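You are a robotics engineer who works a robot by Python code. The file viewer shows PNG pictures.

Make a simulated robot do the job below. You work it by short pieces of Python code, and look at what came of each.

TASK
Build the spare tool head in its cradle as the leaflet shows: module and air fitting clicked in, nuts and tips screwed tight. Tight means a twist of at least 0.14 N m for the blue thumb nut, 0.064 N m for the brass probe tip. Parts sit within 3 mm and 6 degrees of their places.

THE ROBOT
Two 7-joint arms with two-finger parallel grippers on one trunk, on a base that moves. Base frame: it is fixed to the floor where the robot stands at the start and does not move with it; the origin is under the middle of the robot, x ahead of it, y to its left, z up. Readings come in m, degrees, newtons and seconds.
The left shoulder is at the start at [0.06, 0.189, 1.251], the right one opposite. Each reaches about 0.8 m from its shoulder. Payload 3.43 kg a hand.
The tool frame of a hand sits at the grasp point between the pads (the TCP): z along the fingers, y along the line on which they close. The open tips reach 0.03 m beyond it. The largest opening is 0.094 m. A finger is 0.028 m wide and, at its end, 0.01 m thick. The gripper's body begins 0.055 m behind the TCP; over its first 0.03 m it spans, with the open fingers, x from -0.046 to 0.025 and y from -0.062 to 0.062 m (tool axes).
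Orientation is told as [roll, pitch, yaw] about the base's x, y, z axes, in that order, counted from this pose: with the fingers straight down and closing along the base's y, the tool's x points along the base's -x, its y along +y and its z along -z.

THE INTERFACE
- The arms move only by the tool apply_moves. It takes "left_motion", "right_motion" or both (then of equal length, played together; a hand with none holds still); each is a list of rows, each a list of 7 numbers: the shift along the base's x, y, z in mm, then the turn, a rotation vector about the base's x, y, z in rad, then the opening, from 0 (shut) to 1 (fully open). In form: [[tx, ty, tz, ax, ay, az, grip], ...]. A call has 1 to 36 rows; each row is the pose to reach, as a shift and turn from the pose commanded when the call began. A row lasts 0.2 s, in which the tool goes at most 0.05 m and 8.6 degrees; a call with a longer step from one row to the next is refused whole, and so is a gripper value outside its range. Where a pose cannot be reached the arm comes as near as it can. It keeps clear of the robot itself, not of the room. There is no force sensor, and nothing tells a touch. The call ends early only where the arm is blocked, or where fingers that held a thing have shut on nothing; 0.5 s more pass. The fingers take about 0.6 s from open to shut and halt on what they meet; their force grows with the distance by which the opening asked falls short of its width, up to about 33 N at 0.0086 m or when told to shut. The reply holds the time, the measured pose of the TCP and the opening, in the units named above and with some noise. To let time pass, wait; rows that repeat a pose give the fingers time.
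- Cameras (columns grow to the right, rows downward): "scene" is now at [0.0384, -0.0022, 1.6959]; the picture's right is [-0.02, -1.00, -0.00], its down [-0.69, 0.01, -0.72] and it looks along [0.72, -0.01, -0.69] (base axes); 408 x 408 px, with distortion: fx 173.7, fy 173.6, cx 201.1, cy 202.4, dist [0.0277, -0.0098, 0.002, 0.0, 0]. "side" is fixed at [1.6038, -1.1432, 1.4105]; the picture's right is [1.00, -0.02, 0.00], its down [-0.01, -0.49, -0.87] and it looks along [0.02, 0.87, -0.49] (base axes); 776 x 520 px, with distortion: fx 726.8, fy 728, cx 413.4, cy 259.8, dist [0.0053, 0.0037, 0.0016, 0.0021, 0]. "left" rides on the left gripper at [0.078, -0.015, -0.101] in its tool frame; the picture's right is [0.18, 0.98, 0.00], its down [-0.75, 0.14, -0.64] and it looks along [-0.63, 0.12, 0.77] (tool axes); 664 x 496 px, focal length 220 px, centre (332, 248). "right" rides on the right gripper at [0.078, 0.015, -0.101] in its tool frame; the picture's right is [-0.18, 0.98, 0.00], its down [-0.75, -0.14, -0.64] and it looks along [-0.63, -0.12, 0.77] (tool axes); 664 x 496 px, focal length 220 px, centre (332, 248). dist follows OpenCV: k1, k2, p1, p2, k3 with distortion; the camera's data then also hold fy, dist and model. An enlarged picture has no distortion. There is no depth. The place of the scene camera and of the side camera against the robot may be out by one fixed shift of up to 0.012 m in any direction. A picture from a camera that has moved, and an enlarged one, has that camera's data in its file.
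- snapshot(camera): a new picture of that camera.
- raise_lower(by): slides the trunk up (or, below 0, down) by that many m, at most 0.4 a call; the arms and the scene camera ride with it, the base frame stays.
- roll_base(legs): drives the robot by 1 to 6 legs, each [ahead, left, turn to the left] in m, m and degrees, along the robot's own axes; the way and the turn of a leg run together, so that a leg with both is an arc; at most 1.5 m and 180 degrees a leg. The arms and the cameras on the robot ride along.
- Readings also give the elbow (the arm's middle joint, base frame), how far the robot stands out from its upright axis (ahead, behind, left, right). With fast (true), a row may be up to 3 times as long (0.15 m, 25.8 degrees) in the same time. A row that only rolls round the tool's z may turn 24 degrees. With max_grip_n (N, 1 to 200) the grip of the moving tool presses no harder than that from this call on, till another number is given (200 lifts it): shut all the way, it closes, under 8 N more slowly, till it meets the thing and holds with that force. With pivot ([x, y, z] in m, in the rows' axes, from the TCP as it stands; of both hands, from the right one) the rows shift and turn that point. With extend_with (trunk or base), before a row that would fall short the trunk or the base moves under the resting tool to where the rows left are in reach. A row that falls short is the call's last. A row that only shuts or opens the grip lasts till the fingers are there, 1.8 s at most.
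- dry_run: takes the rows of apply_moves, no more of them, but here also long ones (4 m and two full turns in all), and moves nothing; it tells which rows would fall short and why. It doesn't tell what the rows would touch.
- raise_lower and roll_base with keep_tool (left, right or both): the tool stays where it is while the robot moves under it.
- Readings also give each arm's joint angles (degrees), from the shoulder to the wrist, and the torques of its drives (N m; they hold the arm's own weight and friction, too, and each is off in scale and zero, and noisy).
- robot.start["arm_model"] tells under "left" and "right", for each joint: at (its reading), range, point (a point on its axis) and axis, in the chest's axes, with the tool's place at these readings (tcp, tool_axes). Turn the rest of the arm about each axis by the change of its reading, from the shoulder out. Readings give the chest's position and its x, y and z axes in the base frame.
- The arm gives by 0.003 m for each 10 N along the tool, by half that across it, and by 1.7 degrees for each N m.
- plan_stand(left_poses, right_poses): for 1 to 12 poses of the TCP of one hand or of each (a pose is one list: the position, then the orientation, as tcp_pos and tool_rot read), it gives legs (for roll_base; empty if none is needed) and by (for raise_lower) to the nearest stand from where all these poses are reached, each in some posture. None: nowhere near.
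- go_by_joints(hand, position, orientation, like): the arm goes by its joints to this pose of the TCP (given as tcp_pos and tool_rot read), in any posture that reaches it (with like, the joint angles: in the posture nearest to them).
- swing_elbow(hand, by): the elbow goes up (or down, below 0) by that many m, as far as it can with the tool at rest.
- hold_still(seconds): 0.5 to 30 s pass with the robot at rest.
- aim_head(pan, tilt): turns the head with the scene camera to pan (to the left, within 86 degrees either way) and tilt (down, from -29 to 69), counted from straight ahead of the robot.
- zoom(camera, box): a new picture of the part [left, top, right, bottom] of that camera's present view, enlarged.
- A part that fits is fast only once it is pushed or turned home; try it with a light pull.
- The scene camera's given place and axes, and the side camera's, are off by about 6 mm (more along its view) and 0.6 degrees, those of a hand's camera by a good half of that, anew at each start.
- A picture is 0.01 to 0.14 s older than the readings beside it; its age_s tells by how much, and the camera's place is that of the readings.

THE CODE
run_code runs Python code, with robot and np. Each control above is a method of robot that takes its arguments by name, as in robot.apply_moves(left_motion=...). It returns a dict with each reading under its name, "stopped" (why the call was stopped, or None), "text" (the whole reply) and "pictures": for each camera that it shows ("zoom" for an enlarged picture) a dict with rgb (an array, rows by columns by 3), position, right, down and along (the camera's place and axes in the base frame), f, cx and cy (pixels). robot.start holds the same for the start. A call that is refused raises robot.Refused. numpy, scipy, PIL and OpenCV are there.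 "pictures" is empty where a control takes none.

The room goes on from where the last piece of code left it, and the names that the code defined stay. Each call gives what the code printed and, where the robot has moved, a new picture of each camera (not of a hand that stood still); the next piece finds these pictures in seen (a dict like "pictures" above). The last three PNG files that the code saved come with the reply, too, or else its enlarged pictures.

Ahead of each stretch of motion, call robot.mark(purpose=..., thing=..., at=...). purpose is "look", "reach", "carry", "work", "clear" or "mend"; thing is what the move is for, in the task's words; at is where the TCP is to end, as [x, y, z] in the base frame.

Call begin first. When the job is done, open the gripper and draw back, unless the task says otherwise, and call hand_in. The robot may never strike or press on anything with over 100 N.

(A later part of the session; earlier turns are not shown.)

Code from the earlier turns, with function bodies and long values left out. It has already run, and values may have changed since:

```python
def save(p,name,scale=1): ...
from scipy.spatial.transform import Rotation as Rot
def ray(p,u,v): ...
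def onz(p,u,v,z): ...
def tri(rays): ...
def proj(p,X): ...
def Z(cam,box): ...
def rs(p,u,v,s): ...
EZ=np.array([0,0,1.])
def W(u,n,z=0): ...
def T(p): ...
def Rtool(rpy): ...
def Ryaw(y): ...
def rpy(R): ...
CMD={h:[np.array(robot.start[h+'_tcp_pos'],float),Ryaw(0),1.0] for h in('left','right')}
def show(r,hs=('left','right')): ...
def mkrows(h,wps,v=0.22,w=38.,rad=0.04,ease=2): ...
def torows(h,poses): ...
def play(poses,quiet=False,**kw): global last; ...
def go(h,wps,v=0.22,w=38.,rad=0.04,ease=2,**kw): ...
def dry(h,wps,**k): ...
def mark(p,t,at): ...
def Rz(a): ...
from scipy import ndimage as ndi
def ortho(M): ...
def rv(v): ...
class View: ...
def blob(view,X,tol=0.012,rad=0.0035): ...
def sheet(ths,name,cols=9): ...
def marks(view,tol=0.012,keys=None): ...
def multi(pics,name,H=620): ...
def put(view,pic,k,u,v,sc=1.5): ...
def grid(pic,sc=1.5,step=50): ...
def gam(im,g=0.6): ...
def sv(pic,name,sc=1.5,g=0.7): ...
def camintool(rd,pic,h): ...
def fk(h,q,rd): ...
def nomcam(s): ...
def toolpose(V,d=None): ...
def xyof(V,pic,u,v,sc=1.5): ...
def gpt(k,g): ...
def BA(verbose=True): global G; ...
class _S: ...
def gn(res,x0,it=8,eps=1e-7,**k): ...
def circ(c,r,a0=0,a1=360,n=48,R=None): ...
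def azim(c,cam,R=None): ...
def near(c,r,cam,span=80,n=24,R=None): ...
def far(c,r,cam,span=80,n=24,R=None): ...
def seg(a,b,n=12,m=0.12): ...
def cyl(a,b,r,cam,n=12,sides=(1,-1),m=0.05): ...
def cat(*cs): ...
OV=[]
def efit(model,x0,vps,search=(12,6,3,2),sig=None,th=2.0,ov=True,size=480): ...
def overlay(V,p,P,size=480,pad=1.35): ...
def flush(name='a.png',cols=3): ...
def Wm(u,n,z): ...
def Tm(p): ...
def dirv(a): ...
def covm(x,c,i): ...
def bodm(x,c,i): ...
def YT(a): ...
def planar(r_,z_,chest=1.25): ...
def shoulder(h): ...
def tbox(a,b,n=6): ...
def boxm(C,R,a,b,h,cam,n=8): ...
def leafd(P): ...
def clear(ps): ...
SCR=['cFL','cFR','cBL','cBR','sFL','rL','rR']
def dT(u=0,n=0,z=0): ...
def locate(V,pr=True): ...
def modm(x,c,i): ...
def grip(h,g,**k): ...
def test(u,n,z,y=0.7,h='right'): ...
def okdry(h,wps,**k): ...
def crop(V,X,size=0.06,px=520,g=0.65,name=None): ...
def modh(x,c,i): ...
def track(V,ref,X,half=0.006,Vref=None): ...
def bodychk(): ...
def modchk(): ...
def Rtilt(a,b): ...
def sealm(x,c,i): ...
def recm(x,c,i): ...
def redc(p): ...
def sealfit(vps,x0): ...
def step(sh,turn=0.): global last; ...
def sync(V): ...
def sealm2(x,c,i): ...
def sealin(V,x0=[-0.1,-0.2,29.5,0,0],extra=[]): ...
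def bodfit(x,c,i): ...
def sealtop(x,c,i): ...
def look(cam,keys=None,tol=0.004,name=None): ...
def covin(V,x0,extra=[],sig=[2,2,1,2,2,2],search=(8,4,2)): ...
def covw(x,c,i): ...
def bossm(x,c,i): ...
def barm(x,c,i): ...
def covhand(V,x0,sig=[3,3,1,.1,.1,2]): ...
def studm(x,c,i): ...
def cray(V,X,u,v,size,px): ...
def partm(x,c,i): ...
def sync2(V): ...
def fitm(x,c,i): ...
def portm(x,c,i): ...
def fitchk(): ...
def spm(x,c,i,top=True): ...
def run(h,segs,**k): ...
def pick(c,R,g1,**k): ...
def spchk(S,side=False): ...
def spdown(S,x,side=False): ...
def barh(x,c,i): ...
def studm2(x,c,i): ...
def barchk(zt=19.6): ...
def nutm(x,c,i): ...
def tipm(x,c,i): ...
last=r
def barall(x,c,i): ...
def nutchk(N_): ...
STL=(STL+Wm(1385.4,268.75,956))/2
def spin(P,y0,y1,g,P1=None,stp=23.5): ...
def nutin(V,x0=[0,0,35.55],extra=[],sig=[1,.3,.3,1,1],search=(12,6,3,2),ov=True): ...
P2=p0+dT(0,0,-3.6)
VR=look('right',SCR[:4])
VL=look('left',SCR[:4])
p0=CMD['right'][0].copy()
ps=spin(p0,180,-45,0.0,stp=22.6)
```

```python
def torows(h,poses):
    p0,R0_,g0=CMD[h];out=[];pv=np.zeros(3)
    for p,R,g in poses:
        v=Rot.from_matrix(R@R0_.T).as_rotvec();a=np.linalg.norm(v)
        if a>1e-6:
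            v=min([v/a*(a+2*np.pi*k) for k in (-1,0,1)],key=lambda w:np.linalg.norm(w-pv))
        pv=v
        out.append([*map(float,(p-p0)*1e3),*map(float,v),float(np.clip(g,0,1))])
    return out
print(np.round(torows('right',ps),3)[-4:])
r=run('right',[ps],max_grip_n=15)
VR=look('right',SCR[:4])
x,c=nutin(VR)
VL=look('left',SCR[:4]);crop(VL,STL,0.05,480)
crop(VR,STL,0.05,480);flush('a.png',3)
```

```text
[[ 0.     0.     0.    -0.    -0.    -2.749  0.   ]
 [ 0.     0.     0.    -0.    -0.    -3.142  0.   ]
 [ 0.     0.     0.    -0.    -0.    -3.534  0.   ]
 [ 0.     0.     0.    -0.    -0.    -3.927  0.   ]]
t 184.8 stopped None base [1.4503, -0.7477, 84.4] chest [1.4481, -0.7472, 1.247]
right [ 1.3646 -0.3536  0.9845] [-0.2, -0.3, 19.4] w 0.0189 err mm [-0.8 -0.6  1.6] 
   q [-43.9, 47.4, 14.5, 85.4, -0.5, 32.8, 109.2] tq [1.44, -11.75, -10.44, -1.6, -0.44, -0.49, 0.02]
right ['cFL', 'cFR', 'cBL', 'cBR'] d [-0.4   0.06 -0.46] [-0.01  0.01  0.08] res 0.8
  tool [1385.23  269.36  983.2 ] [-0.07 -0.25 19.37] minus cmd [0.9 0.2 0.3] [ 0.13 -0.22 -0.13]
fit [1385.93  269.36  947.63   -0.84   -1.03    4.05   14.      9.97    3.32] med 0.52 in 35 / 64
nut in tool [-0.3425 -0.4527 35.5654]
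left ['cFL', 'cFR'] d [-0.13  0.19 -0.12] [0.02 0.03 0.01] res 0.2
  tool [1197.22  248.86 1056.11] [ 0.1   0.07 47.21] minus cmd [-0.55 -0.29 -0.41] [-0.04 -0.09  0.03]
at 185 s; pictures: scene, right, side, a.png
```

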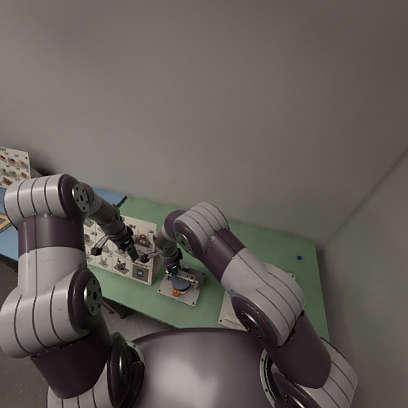

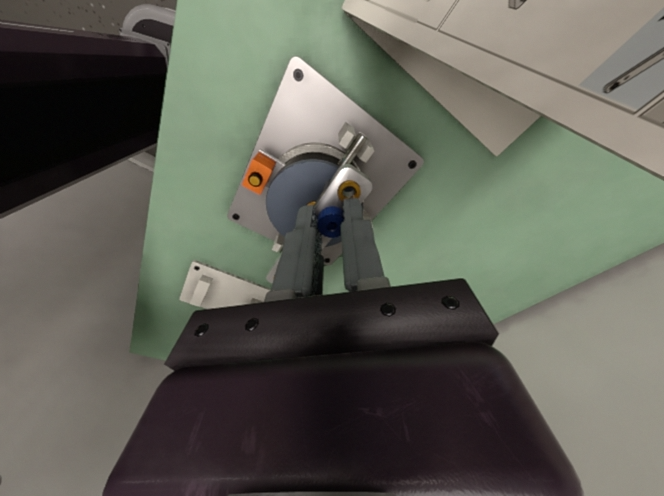

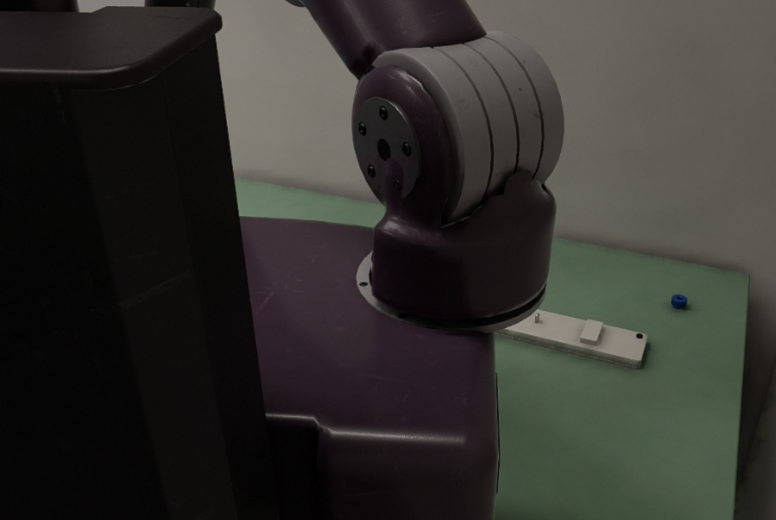

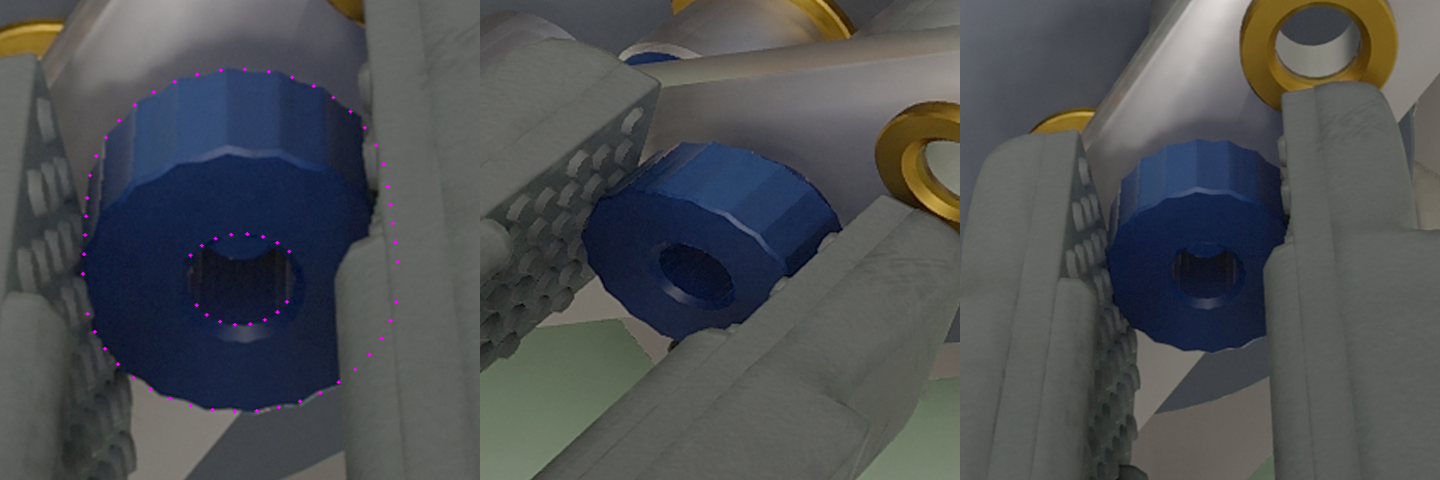

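```python
x,c=nutin(VR,extra=[VL],ov=False)
def stroke(P,y0,y1,yfrom,gopen,dz,f):
    p0=CMD['right'][0].copy()
    ps=[(p0,YT(yfrom),gopen)]+spin(p0,yfrom,y0,gopen,P)+[(P,YT(y0),0.0)]+spin(P,y0,y1,0.0,P+dT(0,0,-dz))
    return play({'right':ps},max_grip_n=f)
p0=CMD['right'][0].copy()
mark('work','screw blue thumb nut on left stud',p0+dT(0,0,-0.9))
try:
    r=stroke(p0+dT(0,0,0.2),180,-45,-45,0.29,0.9,15)
    VR=look('right',SCR[:4]);VL=look('left',SCR[:4])
    x,c=nutin(VR,extra=[VL]);flush()
except robot.Refused as e:print('refused',e)
```

```text
fit [1385.86  269.41  947.53   -1.48   -0.45    4.05   14.      9.97    3.32] med 0.55 in 73 / 128
nut in tool [-0.3251 -0.3682 35.6707]
t 190.7 stopped None base [1.4503, -0.7477, 84.4] chest [1.4481, -0.7467, 1.247]
right [ 1.3663 -0.3532  0.9837] [-0.2, -0.2, 19.4] w 0.0192 err mm [ 0.9 -0.2  1.5] 
   q [-43.8, 45.1, 19.4, 82.3, -0.2, 33.4, 109.0] tq [0.6, -10.93, -9.6, -1.16, -0.05, 0.08, 0.01]
right ['cFL', 'cFR', 'cBL', 'cBR'] d [-0.39 -0.   -0.44] [-0.01  0.01  0.07] res 0.8
  tool [1385.44  269.53  982.53] [-0.09 -0.11 19.34] minus cmd [1.11 0.37 0.33] [ 0.01 -0.14 -0.16]
left ['cFL', 'cFR'] d [-0.14  0.19 -0.12] [0.02 0.03 0.01] res 0.2
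  tool [1197.22  249.06 1055.99] [ 0.09  0.08 47.2 ] minus cmd [-0.54 -0.09 -0.53] [-0.06 -0.09  0.02]
fit [1385.93  269.62  946.78   -0.47    0.1     4.05   14.      9.97    3.32] med 0.5 in 77 / 128
nut in tool [-0.3377 -0.2291 35.7606]
at 191 s; pictures: scene, side, a.png
```

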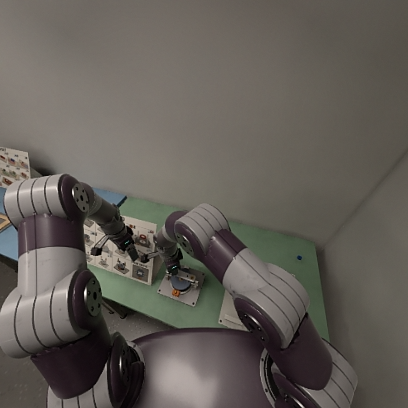

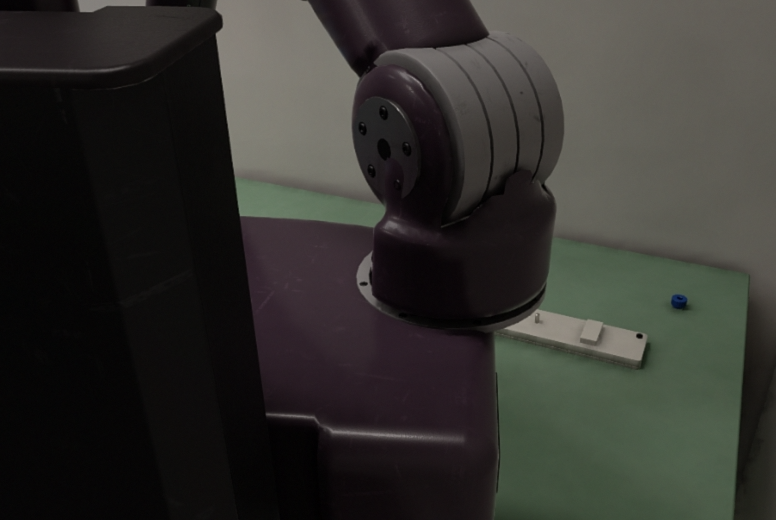

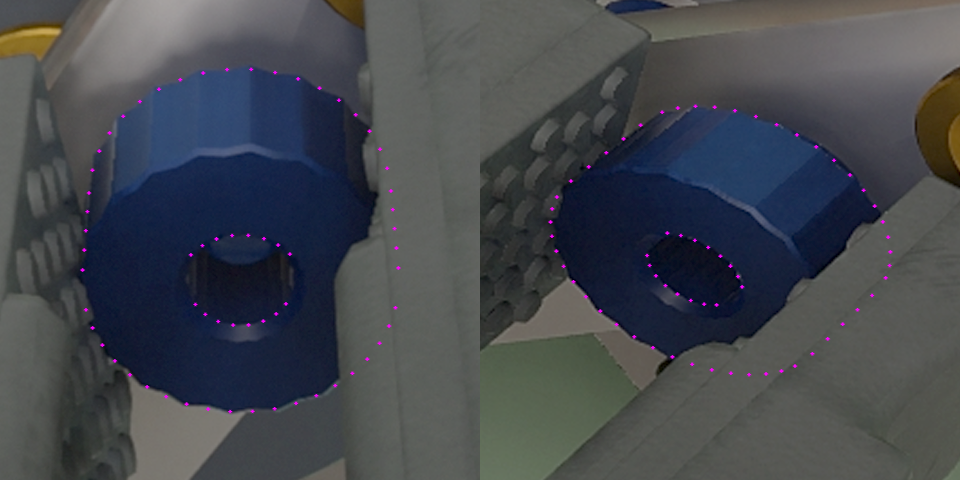

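```python
p0=CMD['right'][0].copy()
mark('work','screw blue thumb nut on left stud',p0+dT(0,0,-0.8))
r=stroke(p0,180,-45,-45,0.29,0.8,15)
VR=look('right',SCR[:4]);VL=look('left',SCR[:4])
x,c=nutin(VR,extra=[VL]);flush()
def tq(n=4):
    a=[robot.snapshot(camera='right') for i in range(n)]
    return [s.get('right_joint torques',[None])[-1] for s in a]
print(tq(3))
```

```text
t 196.6 stopped None base [1.4503, -0.7477, 84.4] chest [1.4482, -0.7468, 1.247]
right [ 1.3661 -0.3543  0.9831] [-0.2, 0.0, 19.2] w 0.0192 err mm [ 0.7 -1.3  1.7] 
   q [-43.7, 43.7, 22.7, 80.0, 0.1, 33.7, 108.7] tq [0.88, -10.82, -9.86, -1.33, -0.01, 0.0, 0.04]
right ['cFL', 'cFR', 'cBL', 'cBR'] d [-0.42  1.36 -0.24] [0.09 0.01 0.12] res 0.6
  tool [1385.88  269.88  981.14] [-0.08  0.03 19.22] minus cmd [ 1.55  0.72 -0.26] [-0.08 -0.03 -0.28]
left ['cFL', 'cFR'] d [-0.17  0.2  -0.13] [0.02 0.03 0.01] res 0.1
  tool [1197.19  249.08 1055.98] [ 0.09  0.08 47.2 ] minus cmd [-0.57 -0.07 -0.54] [-0.05 -0.09  0.02]
fit [1385.75  269.33  946.38   -1.15    0.07    4.05   14.      9.97    3.32] med 0.68 in 74 / 128
nut in tool [ 0.4572 -0.2533 34.7548]
[None, None, None]
at 197 s; pictures: scene, side, a.png
```

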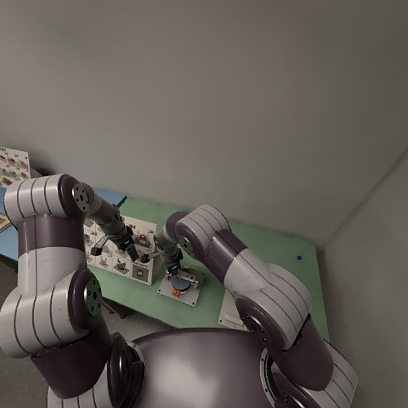

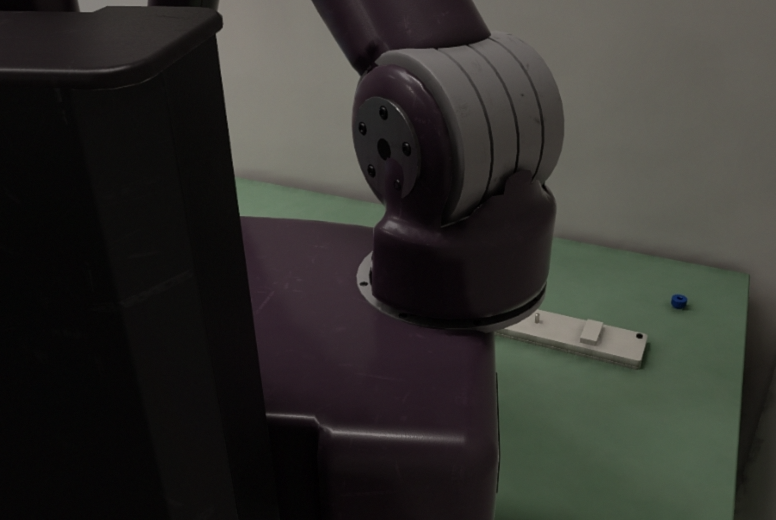

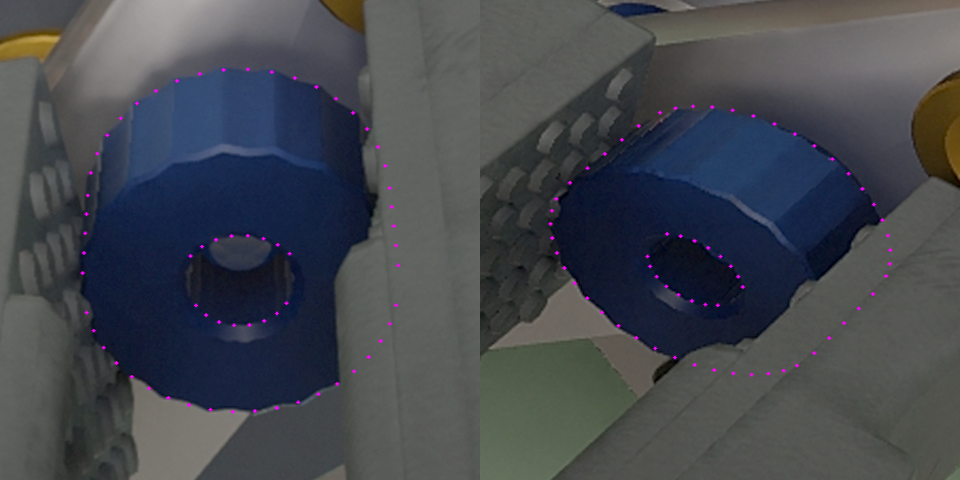

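```python
def nutpics(S,zc=953,px=400,size=0.032):
    VR=look('right',SCR[:4]);VL=look('left',SCR[:4]);X=Wm(*Tm(S)[:2],zc)
    crop(VR,X,size,px);crop(VL,X,size,px);return VR,VL
p0=CMD['right'][0].copy()
mark('work','screw blue thumb nut on left stud',p0+dT(0,0,-0.8))
OV.clear()
r=stroke(p0,180,90,-45,0.29,0.3,15);nutpics(STL)
ycur=90
for y1 in (22,-45):
    if abs(last['right_joint torques'][-1])>0.13:break
    P=CMD['right'][0].copy()
    r=play({'right':spin(P,ycur,y1,0.0,P+dT(0,0,-0.22))});ycur=y1
    VR,VL=nutpics(STL)
x,c=nutin(VR,extra=[VL],ov=False)
flush('a.png',2)
```

```text
t 201.1 stopped None base [1.4503, -0.7477, 84.4] chest [1.448, -0.7471, 1.247]
right [ 1.3659 -0.3545  0.9826] [0.3, 0.1, 154.6] w 0.0192 err mm [ 0.5 -1.5  1.5] 
   q [-43.6, 43.1, 24.1, 78.9, 0.4, 33.9, -26.9] tq [2.13, -11.98, -12.2, -2.28, -0.31, -0.23, -0.01]
right ['cFL', 'cBL', 'cBR'] d [-0.89  0.3  -0.51] [-0.01  0.06 -0.07] res 0.6
  tool [1385.13  269.24  980.56] [  0.27   0.12 154.48] minus cmd [ 0.8   0.08 -0.54] [-0.27 -0.12 -0.02]
left ['cFL', 'cFR'] d [-0.13  0.18 -0.12] [0.02 0.03 0.01] res 0.1
  tool [1197.17  248.72 1056.12] [ 0.1   0.07 47.21] minus cmd [-0.6  -0.43 -0.41] [-0.04 -0.09  0.03]
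t 202.0 stopped None base [1.4503, -0.7477, 84.4] chest [1.4472, -0.747, 1.2489]
right [ 1.3657 -0.3543  0.9807] [-0.2, 0.1, 86.5] w 0.0192 err mm [ 0.3 -1.3 -0.2] 
   q [-43.8, 45.2, 20.3, 81.4, -0.2, 33.1, 41.8] tq [2.07, -12.2, -12.09, -2.29, -0.6, -0.37, 0.02]
right ['cFL', 'cFR'] d [-0.35  0.38 -0.35] [0.03 0.03 0.03] res 0.3
  tool [1384.86  269.26  980.25] [-0.22  0.18 86.55] minus cmd [ 0.53  0.1  -0.63] [-0.09 -0.27  0.05]
left ['cFL', 'cFR'] d [-0.11  0.16 -0.13] [0.01 0.03 0.01] res 0.2
  tool [1197.07  248.96 1056.09] [ 0.09  0.08 47.2 ] minus cmd [-0.7  -0.19 -0.44] [-0.05 -0.1   0.03]
t 203.0 stopped None base [1.4503, -0.7477, 84.4] chest [1.4469, -0.7466, 1.2489]
right [ 1.3657 -0.354   0.9807] [0.1, 0.0, 19.4] w 0.0192 err mm [ 0.3 -1.   0. ] 
   q [-43.8, 44.7, 21.1, 81.5, 0.0, 32.5, 108.7] tq [2.09, -12.14, -10.68, -1.14, -0.44, 0.27, 0.02]
right ['cFL', 'cFR', 'cBL', 'cBR'] d [-0.57  0.73  0.3 ] [0.07 0.03 0.05] res 0.4
  tool [1385.09  269.33  980.12] [ 0.14 -0.04 19.4 ] minus cmd [ 0.76  0.16 -0.54] [ 0.12  0.07 -0.1 ]
left ['cFL', 'cFR'] d [-0.15  0.18 -0.13] [0.02 0.03 0.01] res 0.2
  tool [1196.88  249.1  1055.88] [ 0.07  0.08 47.21] minus cmd [-0.89 -0.05 -0.64] [-0.06 -0.11  0.03]
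fit [1385.33  269.48  946.     -0.37    0.36    4.05   14.      9.96    3.32] med 0.8 in 66 / 128
nut in tool [-0.2566 -0.1478 34.1191]
at 203 s; pictures: scene, side, a.png
```

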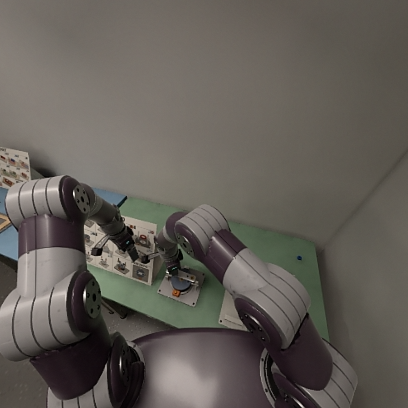

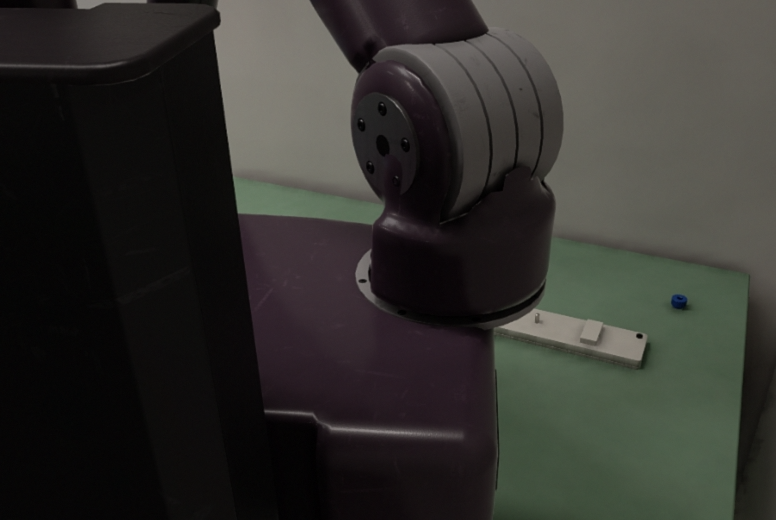

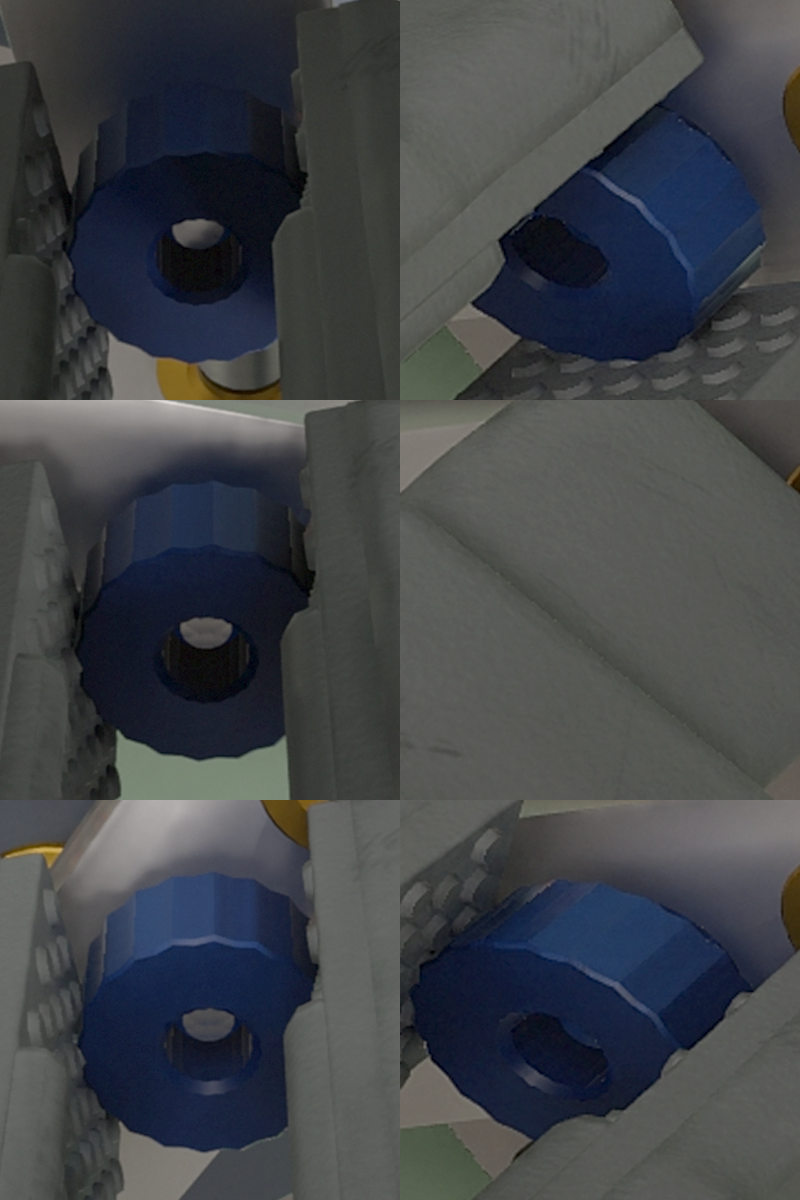

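```python
p0=CMD['right'][0].copy()
mark('work','screw blue thumb nut on left stud',p0+dT(0.3,0,0.4))
OV.clear()
r=stroke(p0+dT(0.3,0,1.0),180,68,-45,0.29,0.3,15);VR,VL=nutpics(STL)
ycur=68
for y1 in (10,-45):
    if abs(last['right_joint torques'][-1])>0.13:break
    P=CMD['right'][0].copy()
    r=play({'right':spin(P,ycur,y1,0.0,P+dT(0,0,-0.15))});ycur=y1
    VR,VL=nutpics(STL)
x,c=nutin(VR,extra=[VL],ov=False)
flush('a.png',2)
```

```text
t 207.9 stopped None base [1.4503, -0.7477, 84.4] chest [1.4472, -0.7471, 1.2489]
right [ 1.3663 -0.3538  0.9816] [-0.2, 0.2, 132.7] w 0.0192 err mm [ 0.7 -0.6  0.2] 
   q [-43.7, 43.8, 23.0, 79.8, -0.1, 33.5, -4.5] tq [2.49, -12.07, -12.31, -2.37, -0.31, -0.32, 0.02]
right ['cFL', 'cBR'] d [ 0.62  0.59 -0.21] [ 0.07 -0.08  0.11] res 1.2
  tool [1384.91  269.06  981.45] [ -0.12   0.2  132.63] minus cmd [ 0.28 -0.1   0.09] [ 0.04 -0.23  0.13]
left ['cFL', 'cFR'] d [-0.11  0.18 -0.12] [0.02 0.03 0.01] res 0.2
  tool [1197.1   248.68 1056.11] [ 0.1   0.07 47.21] minus cmd [-0.67 -0.47 -0.41] [-0.04 -0.09  0.03]
t 208.8 stopped None base [1.4503, -0.7477, 84.4] chest [1.4474, -0.7474, 1.2489]
right [ 1.3658 -0.3539  0.9813] [-0.2, 0.0, 74.5] w 0.0192 err mm [ 0.2 -0.7  0.1] 
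   q [-43.8, 43.7, 23.3, 79.5, -0.2, 33.4, 53.9] tq [1.93, -11.63, -11.1, -2.04, -0.4, -0.47, 0.03]
right ['cFL', 'cFR'] d [-0.26  0.36 -0.71] [0.02 0.03 0.05] res 0.7
  tool [1384.93  269.07  981.29] [-0.07 -0.13 74.39] minus cmd [ 0.3  -0.1   0.08] [ 0.14 -0.05 -0.11]
left ['cFL', 'cFR'] d [-0.12  0.18 -0.11] [0.02 0.02 0.01] res 0.1
  tool [1197.23  248.84 1056.01] [ 0.1   0.08 47.21] minus cmd [-0.54 -0.31 -0.51] [-0.05 -0.09  0.03]
t 209.8 stopped None base [1.4503, -0.7477, 84.4] chest [1.4474, -0.7472, 1.2489]
right [ 1.3662 -0.3532  0.9813] [-0.5, -0.1, 19.4] w 0.0192 err mm [ 0.6 -0.   0.2] 
   q [-43.7, 44.0, 23.3, 78.8, 0.1, 34.2, 108.6] tq [1.97, -11.95, -11.05, -1.9, -0.55, -0.64, 0.05]
right ['cFL', 'cFR', 'cBL', 'cBR'] d [ 0.49  0.56 -0.  ] [ 0.05 -0.05  0.04] res 0.5
  tool [1384.78  269.49  980.93] [-0.4  -0.09 19.36] minus cmd [ 0.15  0.33 -0.13] [-0.21 -0.35 -0.14]
left ['cFL', 'cFR'] d [-0.11  0.19 -0.12] [0.02 0.03 0.01] res 0.2
  tool [1197.19  248.94 1056.1 ] [ 0.1   0.08 47.2 ] minus cmd [-0.57 -0.21 -0.43] [-0.05 -0.09  0.03]
fit [1385.26  269.59  945.37   -0.24    0.22    4.05   14.      9.97    3.32] med 0.54 in 77 / 128
nut in tool [-0.3473 -0.0231 35.5576]
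at 210 s; pictures: scene, side, a.png
```

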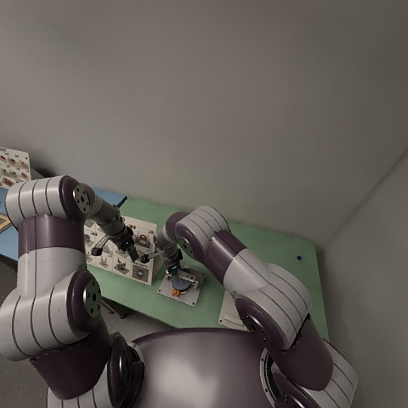

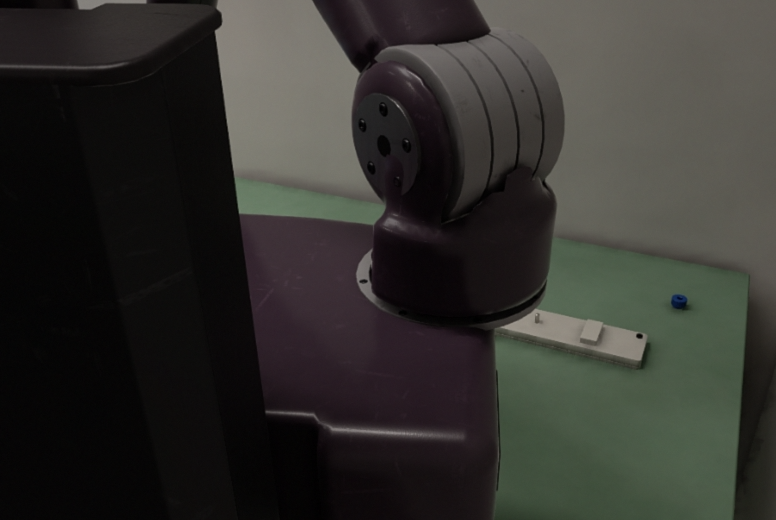

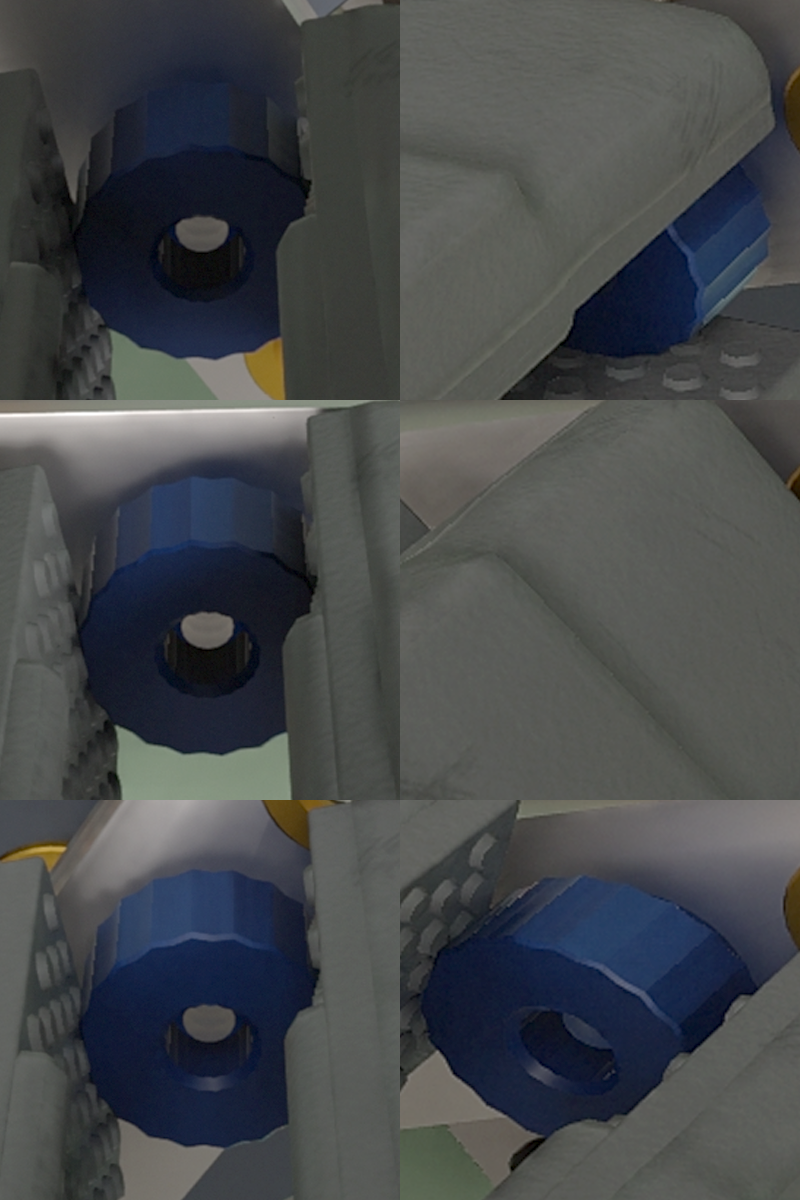

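```python
p0=CMD['right'][0].copy()
mark('work','tighten blue thumb nut on left stud',p0)
OV.clear()
r=stroke(p0+dT(0.4,0,0.0),180,135,-45,0.29,0.1,15);VR=look('right',SCR[:4]);crop(VR,Wm(*Tm(STL)[:2],953),0.032,400)
ycur=135
for y1 in (90,45,0,-45):
    if abs(last['right_joint torques'][-1])>0.11:break
    P=CMD['right'][0].copy()
    r=play({'right':spin(P,ycur,y1,0.0,P+dT(0,0,-0.1))});ycur=y1
    VR=look('right',SCR[:4]);crop(VR,Wm(*Tm(STL)[:2],953),0.032,400)
VL=look('left',SCR[:4]);crop(VL,Wm(*Tm(STL)[:2],953),0.032,400)
x,c=nutin(VR,extra=[VL],ov=False)
flush('a.png',3)
```

```text
t 214.3 stopped None base [1.4503, -0.7477, 84.4] chest [1.4475, -0.7464, 1.2487]
right [ 1.3676 -0.3527  0.9826] [-0.3, -0.2, -160.5] w 0.0192 err mm [1.6 0.6 1.6] 
   q [-43.6, 42.6, 25.1, 78.9, 0.3, 33.1, -71.9] tq [2.28, -11.99, -10.3, -1.04, -0.35, 0.35, 0.01]
right ['cFR', 'cBL'] d [-0.22  0.38 -0.72] [0.06 0.04 0.1 ] res 1.0
  tool [1385.19  269.21  980.85] [  -0.11   -0.1  -160.4 ] minus cmd [ 0.16  0.05 -0.11] [0.   0.15 0.1 ]
t 215.1 stopped None base [1.4503, -0.7477, 84.4] chest [1.4476, -0.7464, 1.2487]
right [ 1.3677 -0.3528  0.9826] [0.3, -0.2, 154.6] w 0.0192 err mm [1.7 0.5 1.7] 
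   q [-43.5, 42.6, 25.2, 78.7, 0.6, 33.3, -27.4] tq [2.48, -11.44, -10.72, -1.33, -0.43, 0.54, 0.01]
right ['cFL', 'cBL', 'cBR'] d [-0.85  1.2  -0.45] [ 0.08  0.05 -0.04] res 0.5
  tool [1385.2   269.38  981.  ] [  0.21  -0.15 154.75] minus cmd [0.17 0.21 0.14] [-0.21  0.15  0.26]
t 215.8 stopped None base [1.4503, -0.7477, 84.4] chest [1.4472, -0.7477, 1.2491]
right [ 1.3673 -0.353   0.9824] [0.0, 0.1, 109.7] w 0.0192 err mm [1.3 0.3 1.6] 
   q [-43.7, 42.8, 25.2, 78.3, 0.2, 33.7, 18.1] tq [3.73, -11.4, -11.21, -1.63, -0.86, 0.24, -0.02]
right ['cFL', 'cBR'] d [ 0.   -0.86  0.15] [-0.08  0.02 -0.06] res 0.8
  tool [1385.05  269.43  979.83] [  0.08   0.15 109.64] minus cmd [ 0.02  0.27 -0.93] [-0.16 -0.05  0.14]
t 216.6 stopped None base [1.4503, -0.7477, 84.4] chest [1.4469, -0.7476, 1.2491]
right [ 1.3671 -0.3528  0.9824] [0.0, 0.4, 64.8] w 0.0192 err mm [1.1 0.5 1.7] 
   q [-43.5, 42.8, 25.3, 78.1, 0.5, 33.8, 62.6] tq [3.9, -11.58, -11.48, -1.79, -0.66, 0.12, 0.03]
right ['cFL', 'cFR', 'cBL'] d [-0.19 -0.12  0.23] [ 0.02  0.04 -0.01] res 0.9
  tool [1385.24  270.09  980.55] [ 0.05  0.49 64.95] minus cmd [ 0.21  0.93 -0.11] [-0.49  0.05  0.45]
t 217.5 stopped None base [1.4503, -0.7477, 84.4] chest [1.4471, -0.7472, 1.2491]
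right [ 1.3661 -0.3553  0.9816] [-0.2, -0.2, 19.4] w 0.0192 err mm [ 0.1 -2.   1. ] 
   q [-43.7, 42.7, 25.4, 78.0, 0.0, 33.9, 108.7] tq [2.15, -11.68, -11.08, -1.62, -0.56, 0.37, -0.01]
right ['cFL', 'cFR', 'cBL', 'cBR'] d [ 0.05  0.76 -0.23] [ 0.05 -0.01  0.1 ] res 0.6
  tool [1385.22  269.55  980.59] [-0.1   0.01 19.48] minus cmd [0.19 0.39 0.03] [-0.08 -0.07 -0.02]
left ['cFL', 'cFR'] d [-0.11  0.2  -0.13] [0.02 0.03 0.02] res 0.2
  tool [1196.95  249.05 1055.99] [ 0.09  0.07 47.2 ] minus cmd [-0.82 -0.1  -0.53] [-0.05 -0.1   0.03]
fit [1385.39  269.47  944.98   -0.83    0.42    4.05   14.      9.97    3.32] med 0.59 in 77 / 128
nut in tool [-0.0756 -0.1069 35.602 ]
at 217 s; pictures: scene, side, a.png
```

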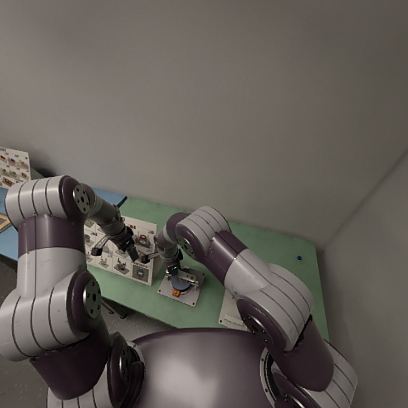

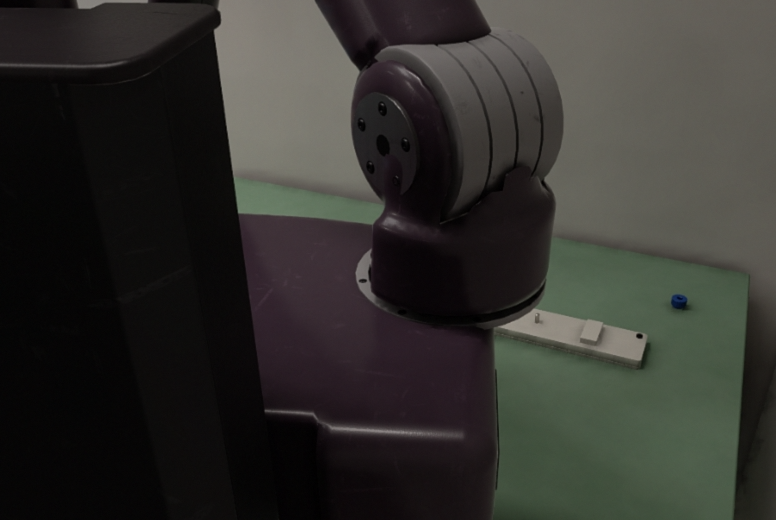

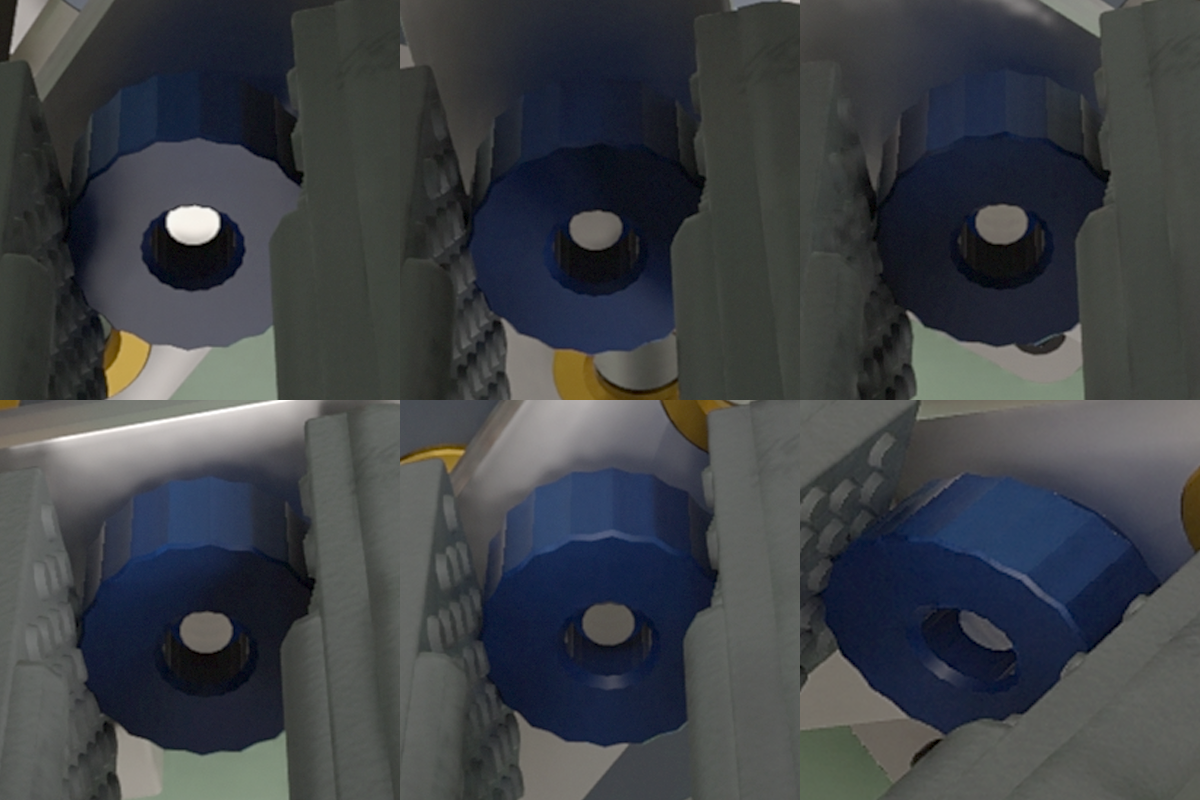

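```python
def knurl(V,x,zz=(6,12),r=9.85,Ns=(16,18,20,24),verbose=True):
    C=Wm(*x[:3]);pic=V.zoom(C+EZ*0.008,0.04);cam=V.pose()[0];d=T(cam-C);a0=np.degrees(np.arctan2(d[1],d[0]))
    A=a0+np.arange(-48,48.01,0.25);Z=np.linspace(*zz,13)
    P=np.array([[Wm(x[0]+r*np.cos(np.radians(a)),x[1]+r*np.sin(np.radians(a)),x[2]+z) for a in A] for z in Z]).reshape(-1,3)
    uv=V.px(pic,P);im=np.log(pic['rgb'].astype(float).sum(2)+20)
    I=ndi.map_coordinates(im,[uv[:,1],uv[:,0]],order=1).reshape(len(Z),-1).mean(0)
    g=np.abs(ndi.gaussian_filter1d(I,3,order=1));g=np.sqrt(g);g-=g.mean();w=np.hanning(len(A))**0.5
    out={}
    for n in Ns:
        F=(g*w*np.exp(1j*n*np.radians(A))).sum()/(np.abs(g)*w).sum();out[n]=(round(abs(F),2),round(float(np.degrees(np.angle(F))/n%(360/n)),1))
    if verbose:print('knurl',V.cam,out)
    return out
knurl(VR,x);knurl(VL,x)
```

```text
knurl right {16: (np.float64(0.39), 10.1), 18: (np.float64(0.56), 11.9), 20: (np.float64(0.52), 13.5), 24: (np.float64(0.19), 0.1)}
knurl left {16: (np.float64(0.41), 11.5), 18: (np.float64(0.56), 11.6), 20: (np.float64(0.52), 11.9), 24: (np.float64(0.13), 13.5)}
at 217 s; pictures: 1231_zoom.png, 1232_zoom.png
```

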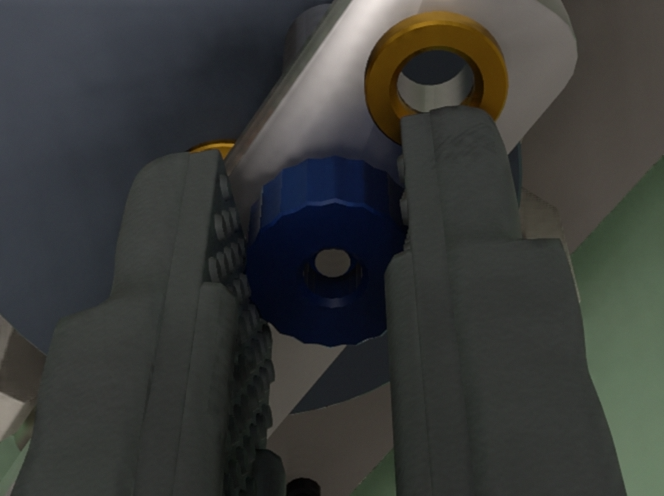

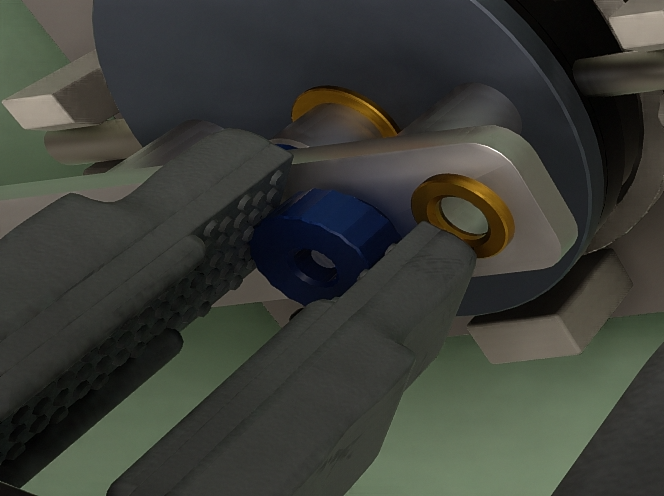

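```python
def nphase(ov=False):
    V=look('right',SCR[:4]);x,c=nutin(V,ov=ov);k=knurl(V,x,Ns=(18,),verbose=False)[18];return k[1],k[0],x
p0=CMD['right'][0].copy()
mark('work','tighten blue thumb nut on left stud',p0)
OV.clear();ph=11.8
r=stroke(p0+dT(0.1,0,0.1),180,133,-45,0.29,0.1,15);ycur=133;dy=47
for y1 in (86,39,-8,-45,None):
    ph1,q_,x=nphase(True);lag=((ph1-(ph-dy))+10)%20-10;ph=ph1
    print('>>> psi',ycur,'phase',ph1,q_,'lag',round(lag,1),'tq',last['right_joint torques'][-1],'z',x[2])
    if y1 is None or abs(last['right_joint torques'][-1])>0.11 or abs(lag)>4:break
    P=CMD['right'][0].copy()
    r=play({'right':spin(P,ycur,y1,0.0,P+dT(0,0,-0.1))});dy=ycur-y1;ycur=y1
VL=look('left',SCR[:4]);crop(VL,Wm(*Tm(STL)[:2],953),0.032,480)
flush('a.png',3)
```

```text
t 221.7 stopped None base [1.4503, -0.7477, 84.4] chest [1.4467, -0.7463, 1.2499]
right [ 1.3665 -0.3554  0.9815] [-0.1, -0.2, -162.1] w 0.0192 err mm [ 0.4 -2.   0.9] 
   q [-43.6, 43.4, 24.0, 79.5, 0.3, 32.7, -70.2] tq [2.2, -11.42, -10.14, -1.17, -0.37, 0.48, 0.05]
right ['cFR', 'cBL'] d [-0.84 -0.33 -0.66] [-0.01  0.06  0.02] res 0.7
  tool [1385.27  268.98  980.38] [  -0.16   -0.22 -162.15] minus cmd [ 0.14 -0.18 -0.18] [-0.03  0.27  0.35]
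fit [1385.02  269.33  944.75    0.83    0.57    4.05   14.      9.97    3.32] med 0.56 in 37 / 64
nut in tool [ 0.1923 -0.3225 35.6337]
>>> psi 133 phase 17.6 0.5 lag -7.2 tq 0.05 z 944.7465972029686
left ['cFL', 'cFR'] d [-0.1   0.18 -0.12] [0.02 0.02 0.01] res 0.2
  tool [1196.84  249.06 1055.89] [ 0.07  0.08 47.2 ] minus cmd [-0.93 -0.09 -0.63] [-0.06 -0.11  0.03]
at 222 s; pictures: scene, right, side, a.png
```

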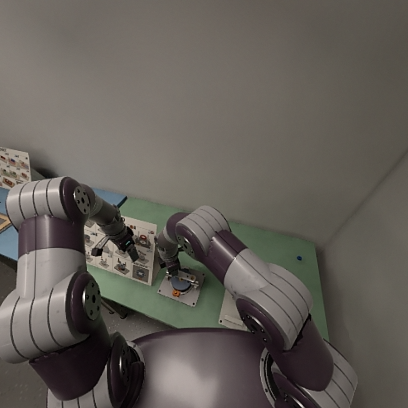

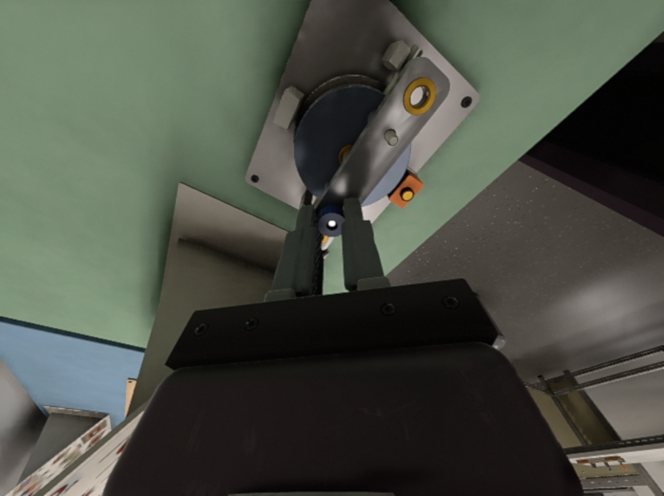

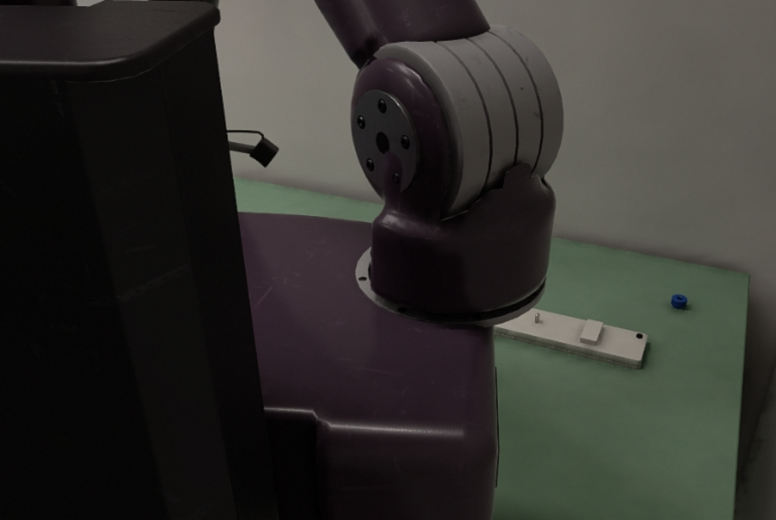

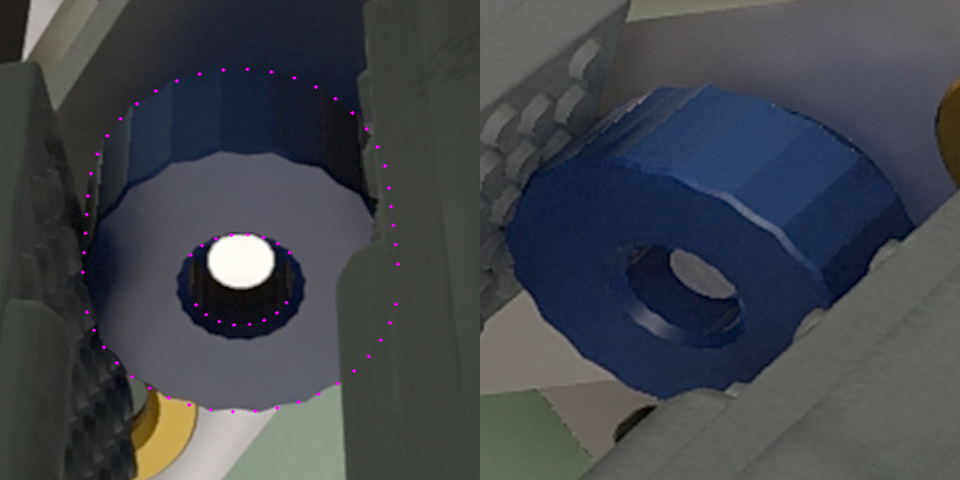

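```python
mark('work','tighten blue thumb nut on left stud',CMD['right'][0])
OV.clear()
for y1 in (86,39,-8,-45):
    P=CMD['right'][0].copy()
    r=play({'right':spin(P,ycur,y1,0.0,P+dT(0,0,-0.1))});dy=ycur-y1;ycur=y1
    ph1,q_,x=nphase(True);lag=((ph1-(ph-dy))+10)%20-10;ph=ph1
    print('>>> psi',ycur,'phase',ph1,q_,'lag',round(lag,1),'tq',last['right_joint torques'][-1],'z',x[2])
    if abs(last['right_joint torques'][-1])>0.11 or abs(lag)>4:break
VL=look('left',SCR[:4]);crop(VL,Wm(*Tm(STL)[:2],953),0.032,480)
flush('a.png',3)
```

```text
t 222.6 stopped None base [1.4503, -0.7477, 84.4] chest [1.4469, -0.7463, 1.2499]
right [ 1.3665 -0.3547  0.9806] [0.4, -0.1, 150.5] w 0.0192 err mm [ 0.4 -1.3  0.1] 
   q [-43.5, 43.4, 24.2, 79.2, 0.8, 33.0, -23.3] tq [1.99, -11.86, -10.39, -1.09, -0.53, 0.41, 0.06]
right ['cFL', 'cBL', 'cBR'] d [-0.19 -0.23  0.3 ] [-0.02  0.01  0.05] res 0.4
  tool [1385.28  269.59  980.08] [  0.43  -0.28 150.53] minus cmd [ 0.16  0.43 -0.38] [-0.41  0.31  0.03]
fit [1384.96  269.45  944.28   -0.58   -0.47    4.05   14.      9.97    3.32] med 0.57 in 35 / 64
nut in tool [-0.1353 -0.1072 35.8054]
>>> psi 86 phase 14.0 0.34 lag 3.4 tq 0.06 z 944.2765920017555
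t 223.4 stopped None base [1.4503, -0.7477, 84.4] chest [1.4466, -0.7466, 1.25]
right [ 1.3663 -0.3546  0.9807] [0.3, 0.0, 103.6] w 0.0193 err mm [ 0.2 -1.2  0.3] 
   q [-43.6, 43.1, 24.6, 79.4, 0.5, 32.7, 24.0] tq [3.69, -11.52, -10.44, -1.39, -0.68, 0.13, 0.02]
right ['cFL', 'cFR'] d [-1.02 -0.76 -0.5 ] [-0.06  0.08  0.04] res 0.6
  tool [1385.94  268.76  980.25] [  0.29  -0.02 103.5 ] minus cmd [ 0.81 -0.4  -0.11] [-0.17  0.24 -0.  ]
fit [1385.4   269.64  944.55   -0.45   -1.55    4.05   14.      9.97    3.32] med 0.56 in 37 / 64
nut in tool [-1.0137 -0.3214 35.7012]
>>> psi 39 phase 0.2 0.31 lag -6.8 tq 0.02 z 944.5490266717586
left ['cFL', 'cFR'] d [-0.12  0.18 -0.12] [0.02 0.03 0.01] res 0.2
  tool [1196.62  249.06 1055.79] [ 0.06  0.08 47.21] minus cmd [-1.15 -0.09 -0.74] [-0.06 -0.13  0.03]
at 223 s; pictures: scene, right, side, a.png
```

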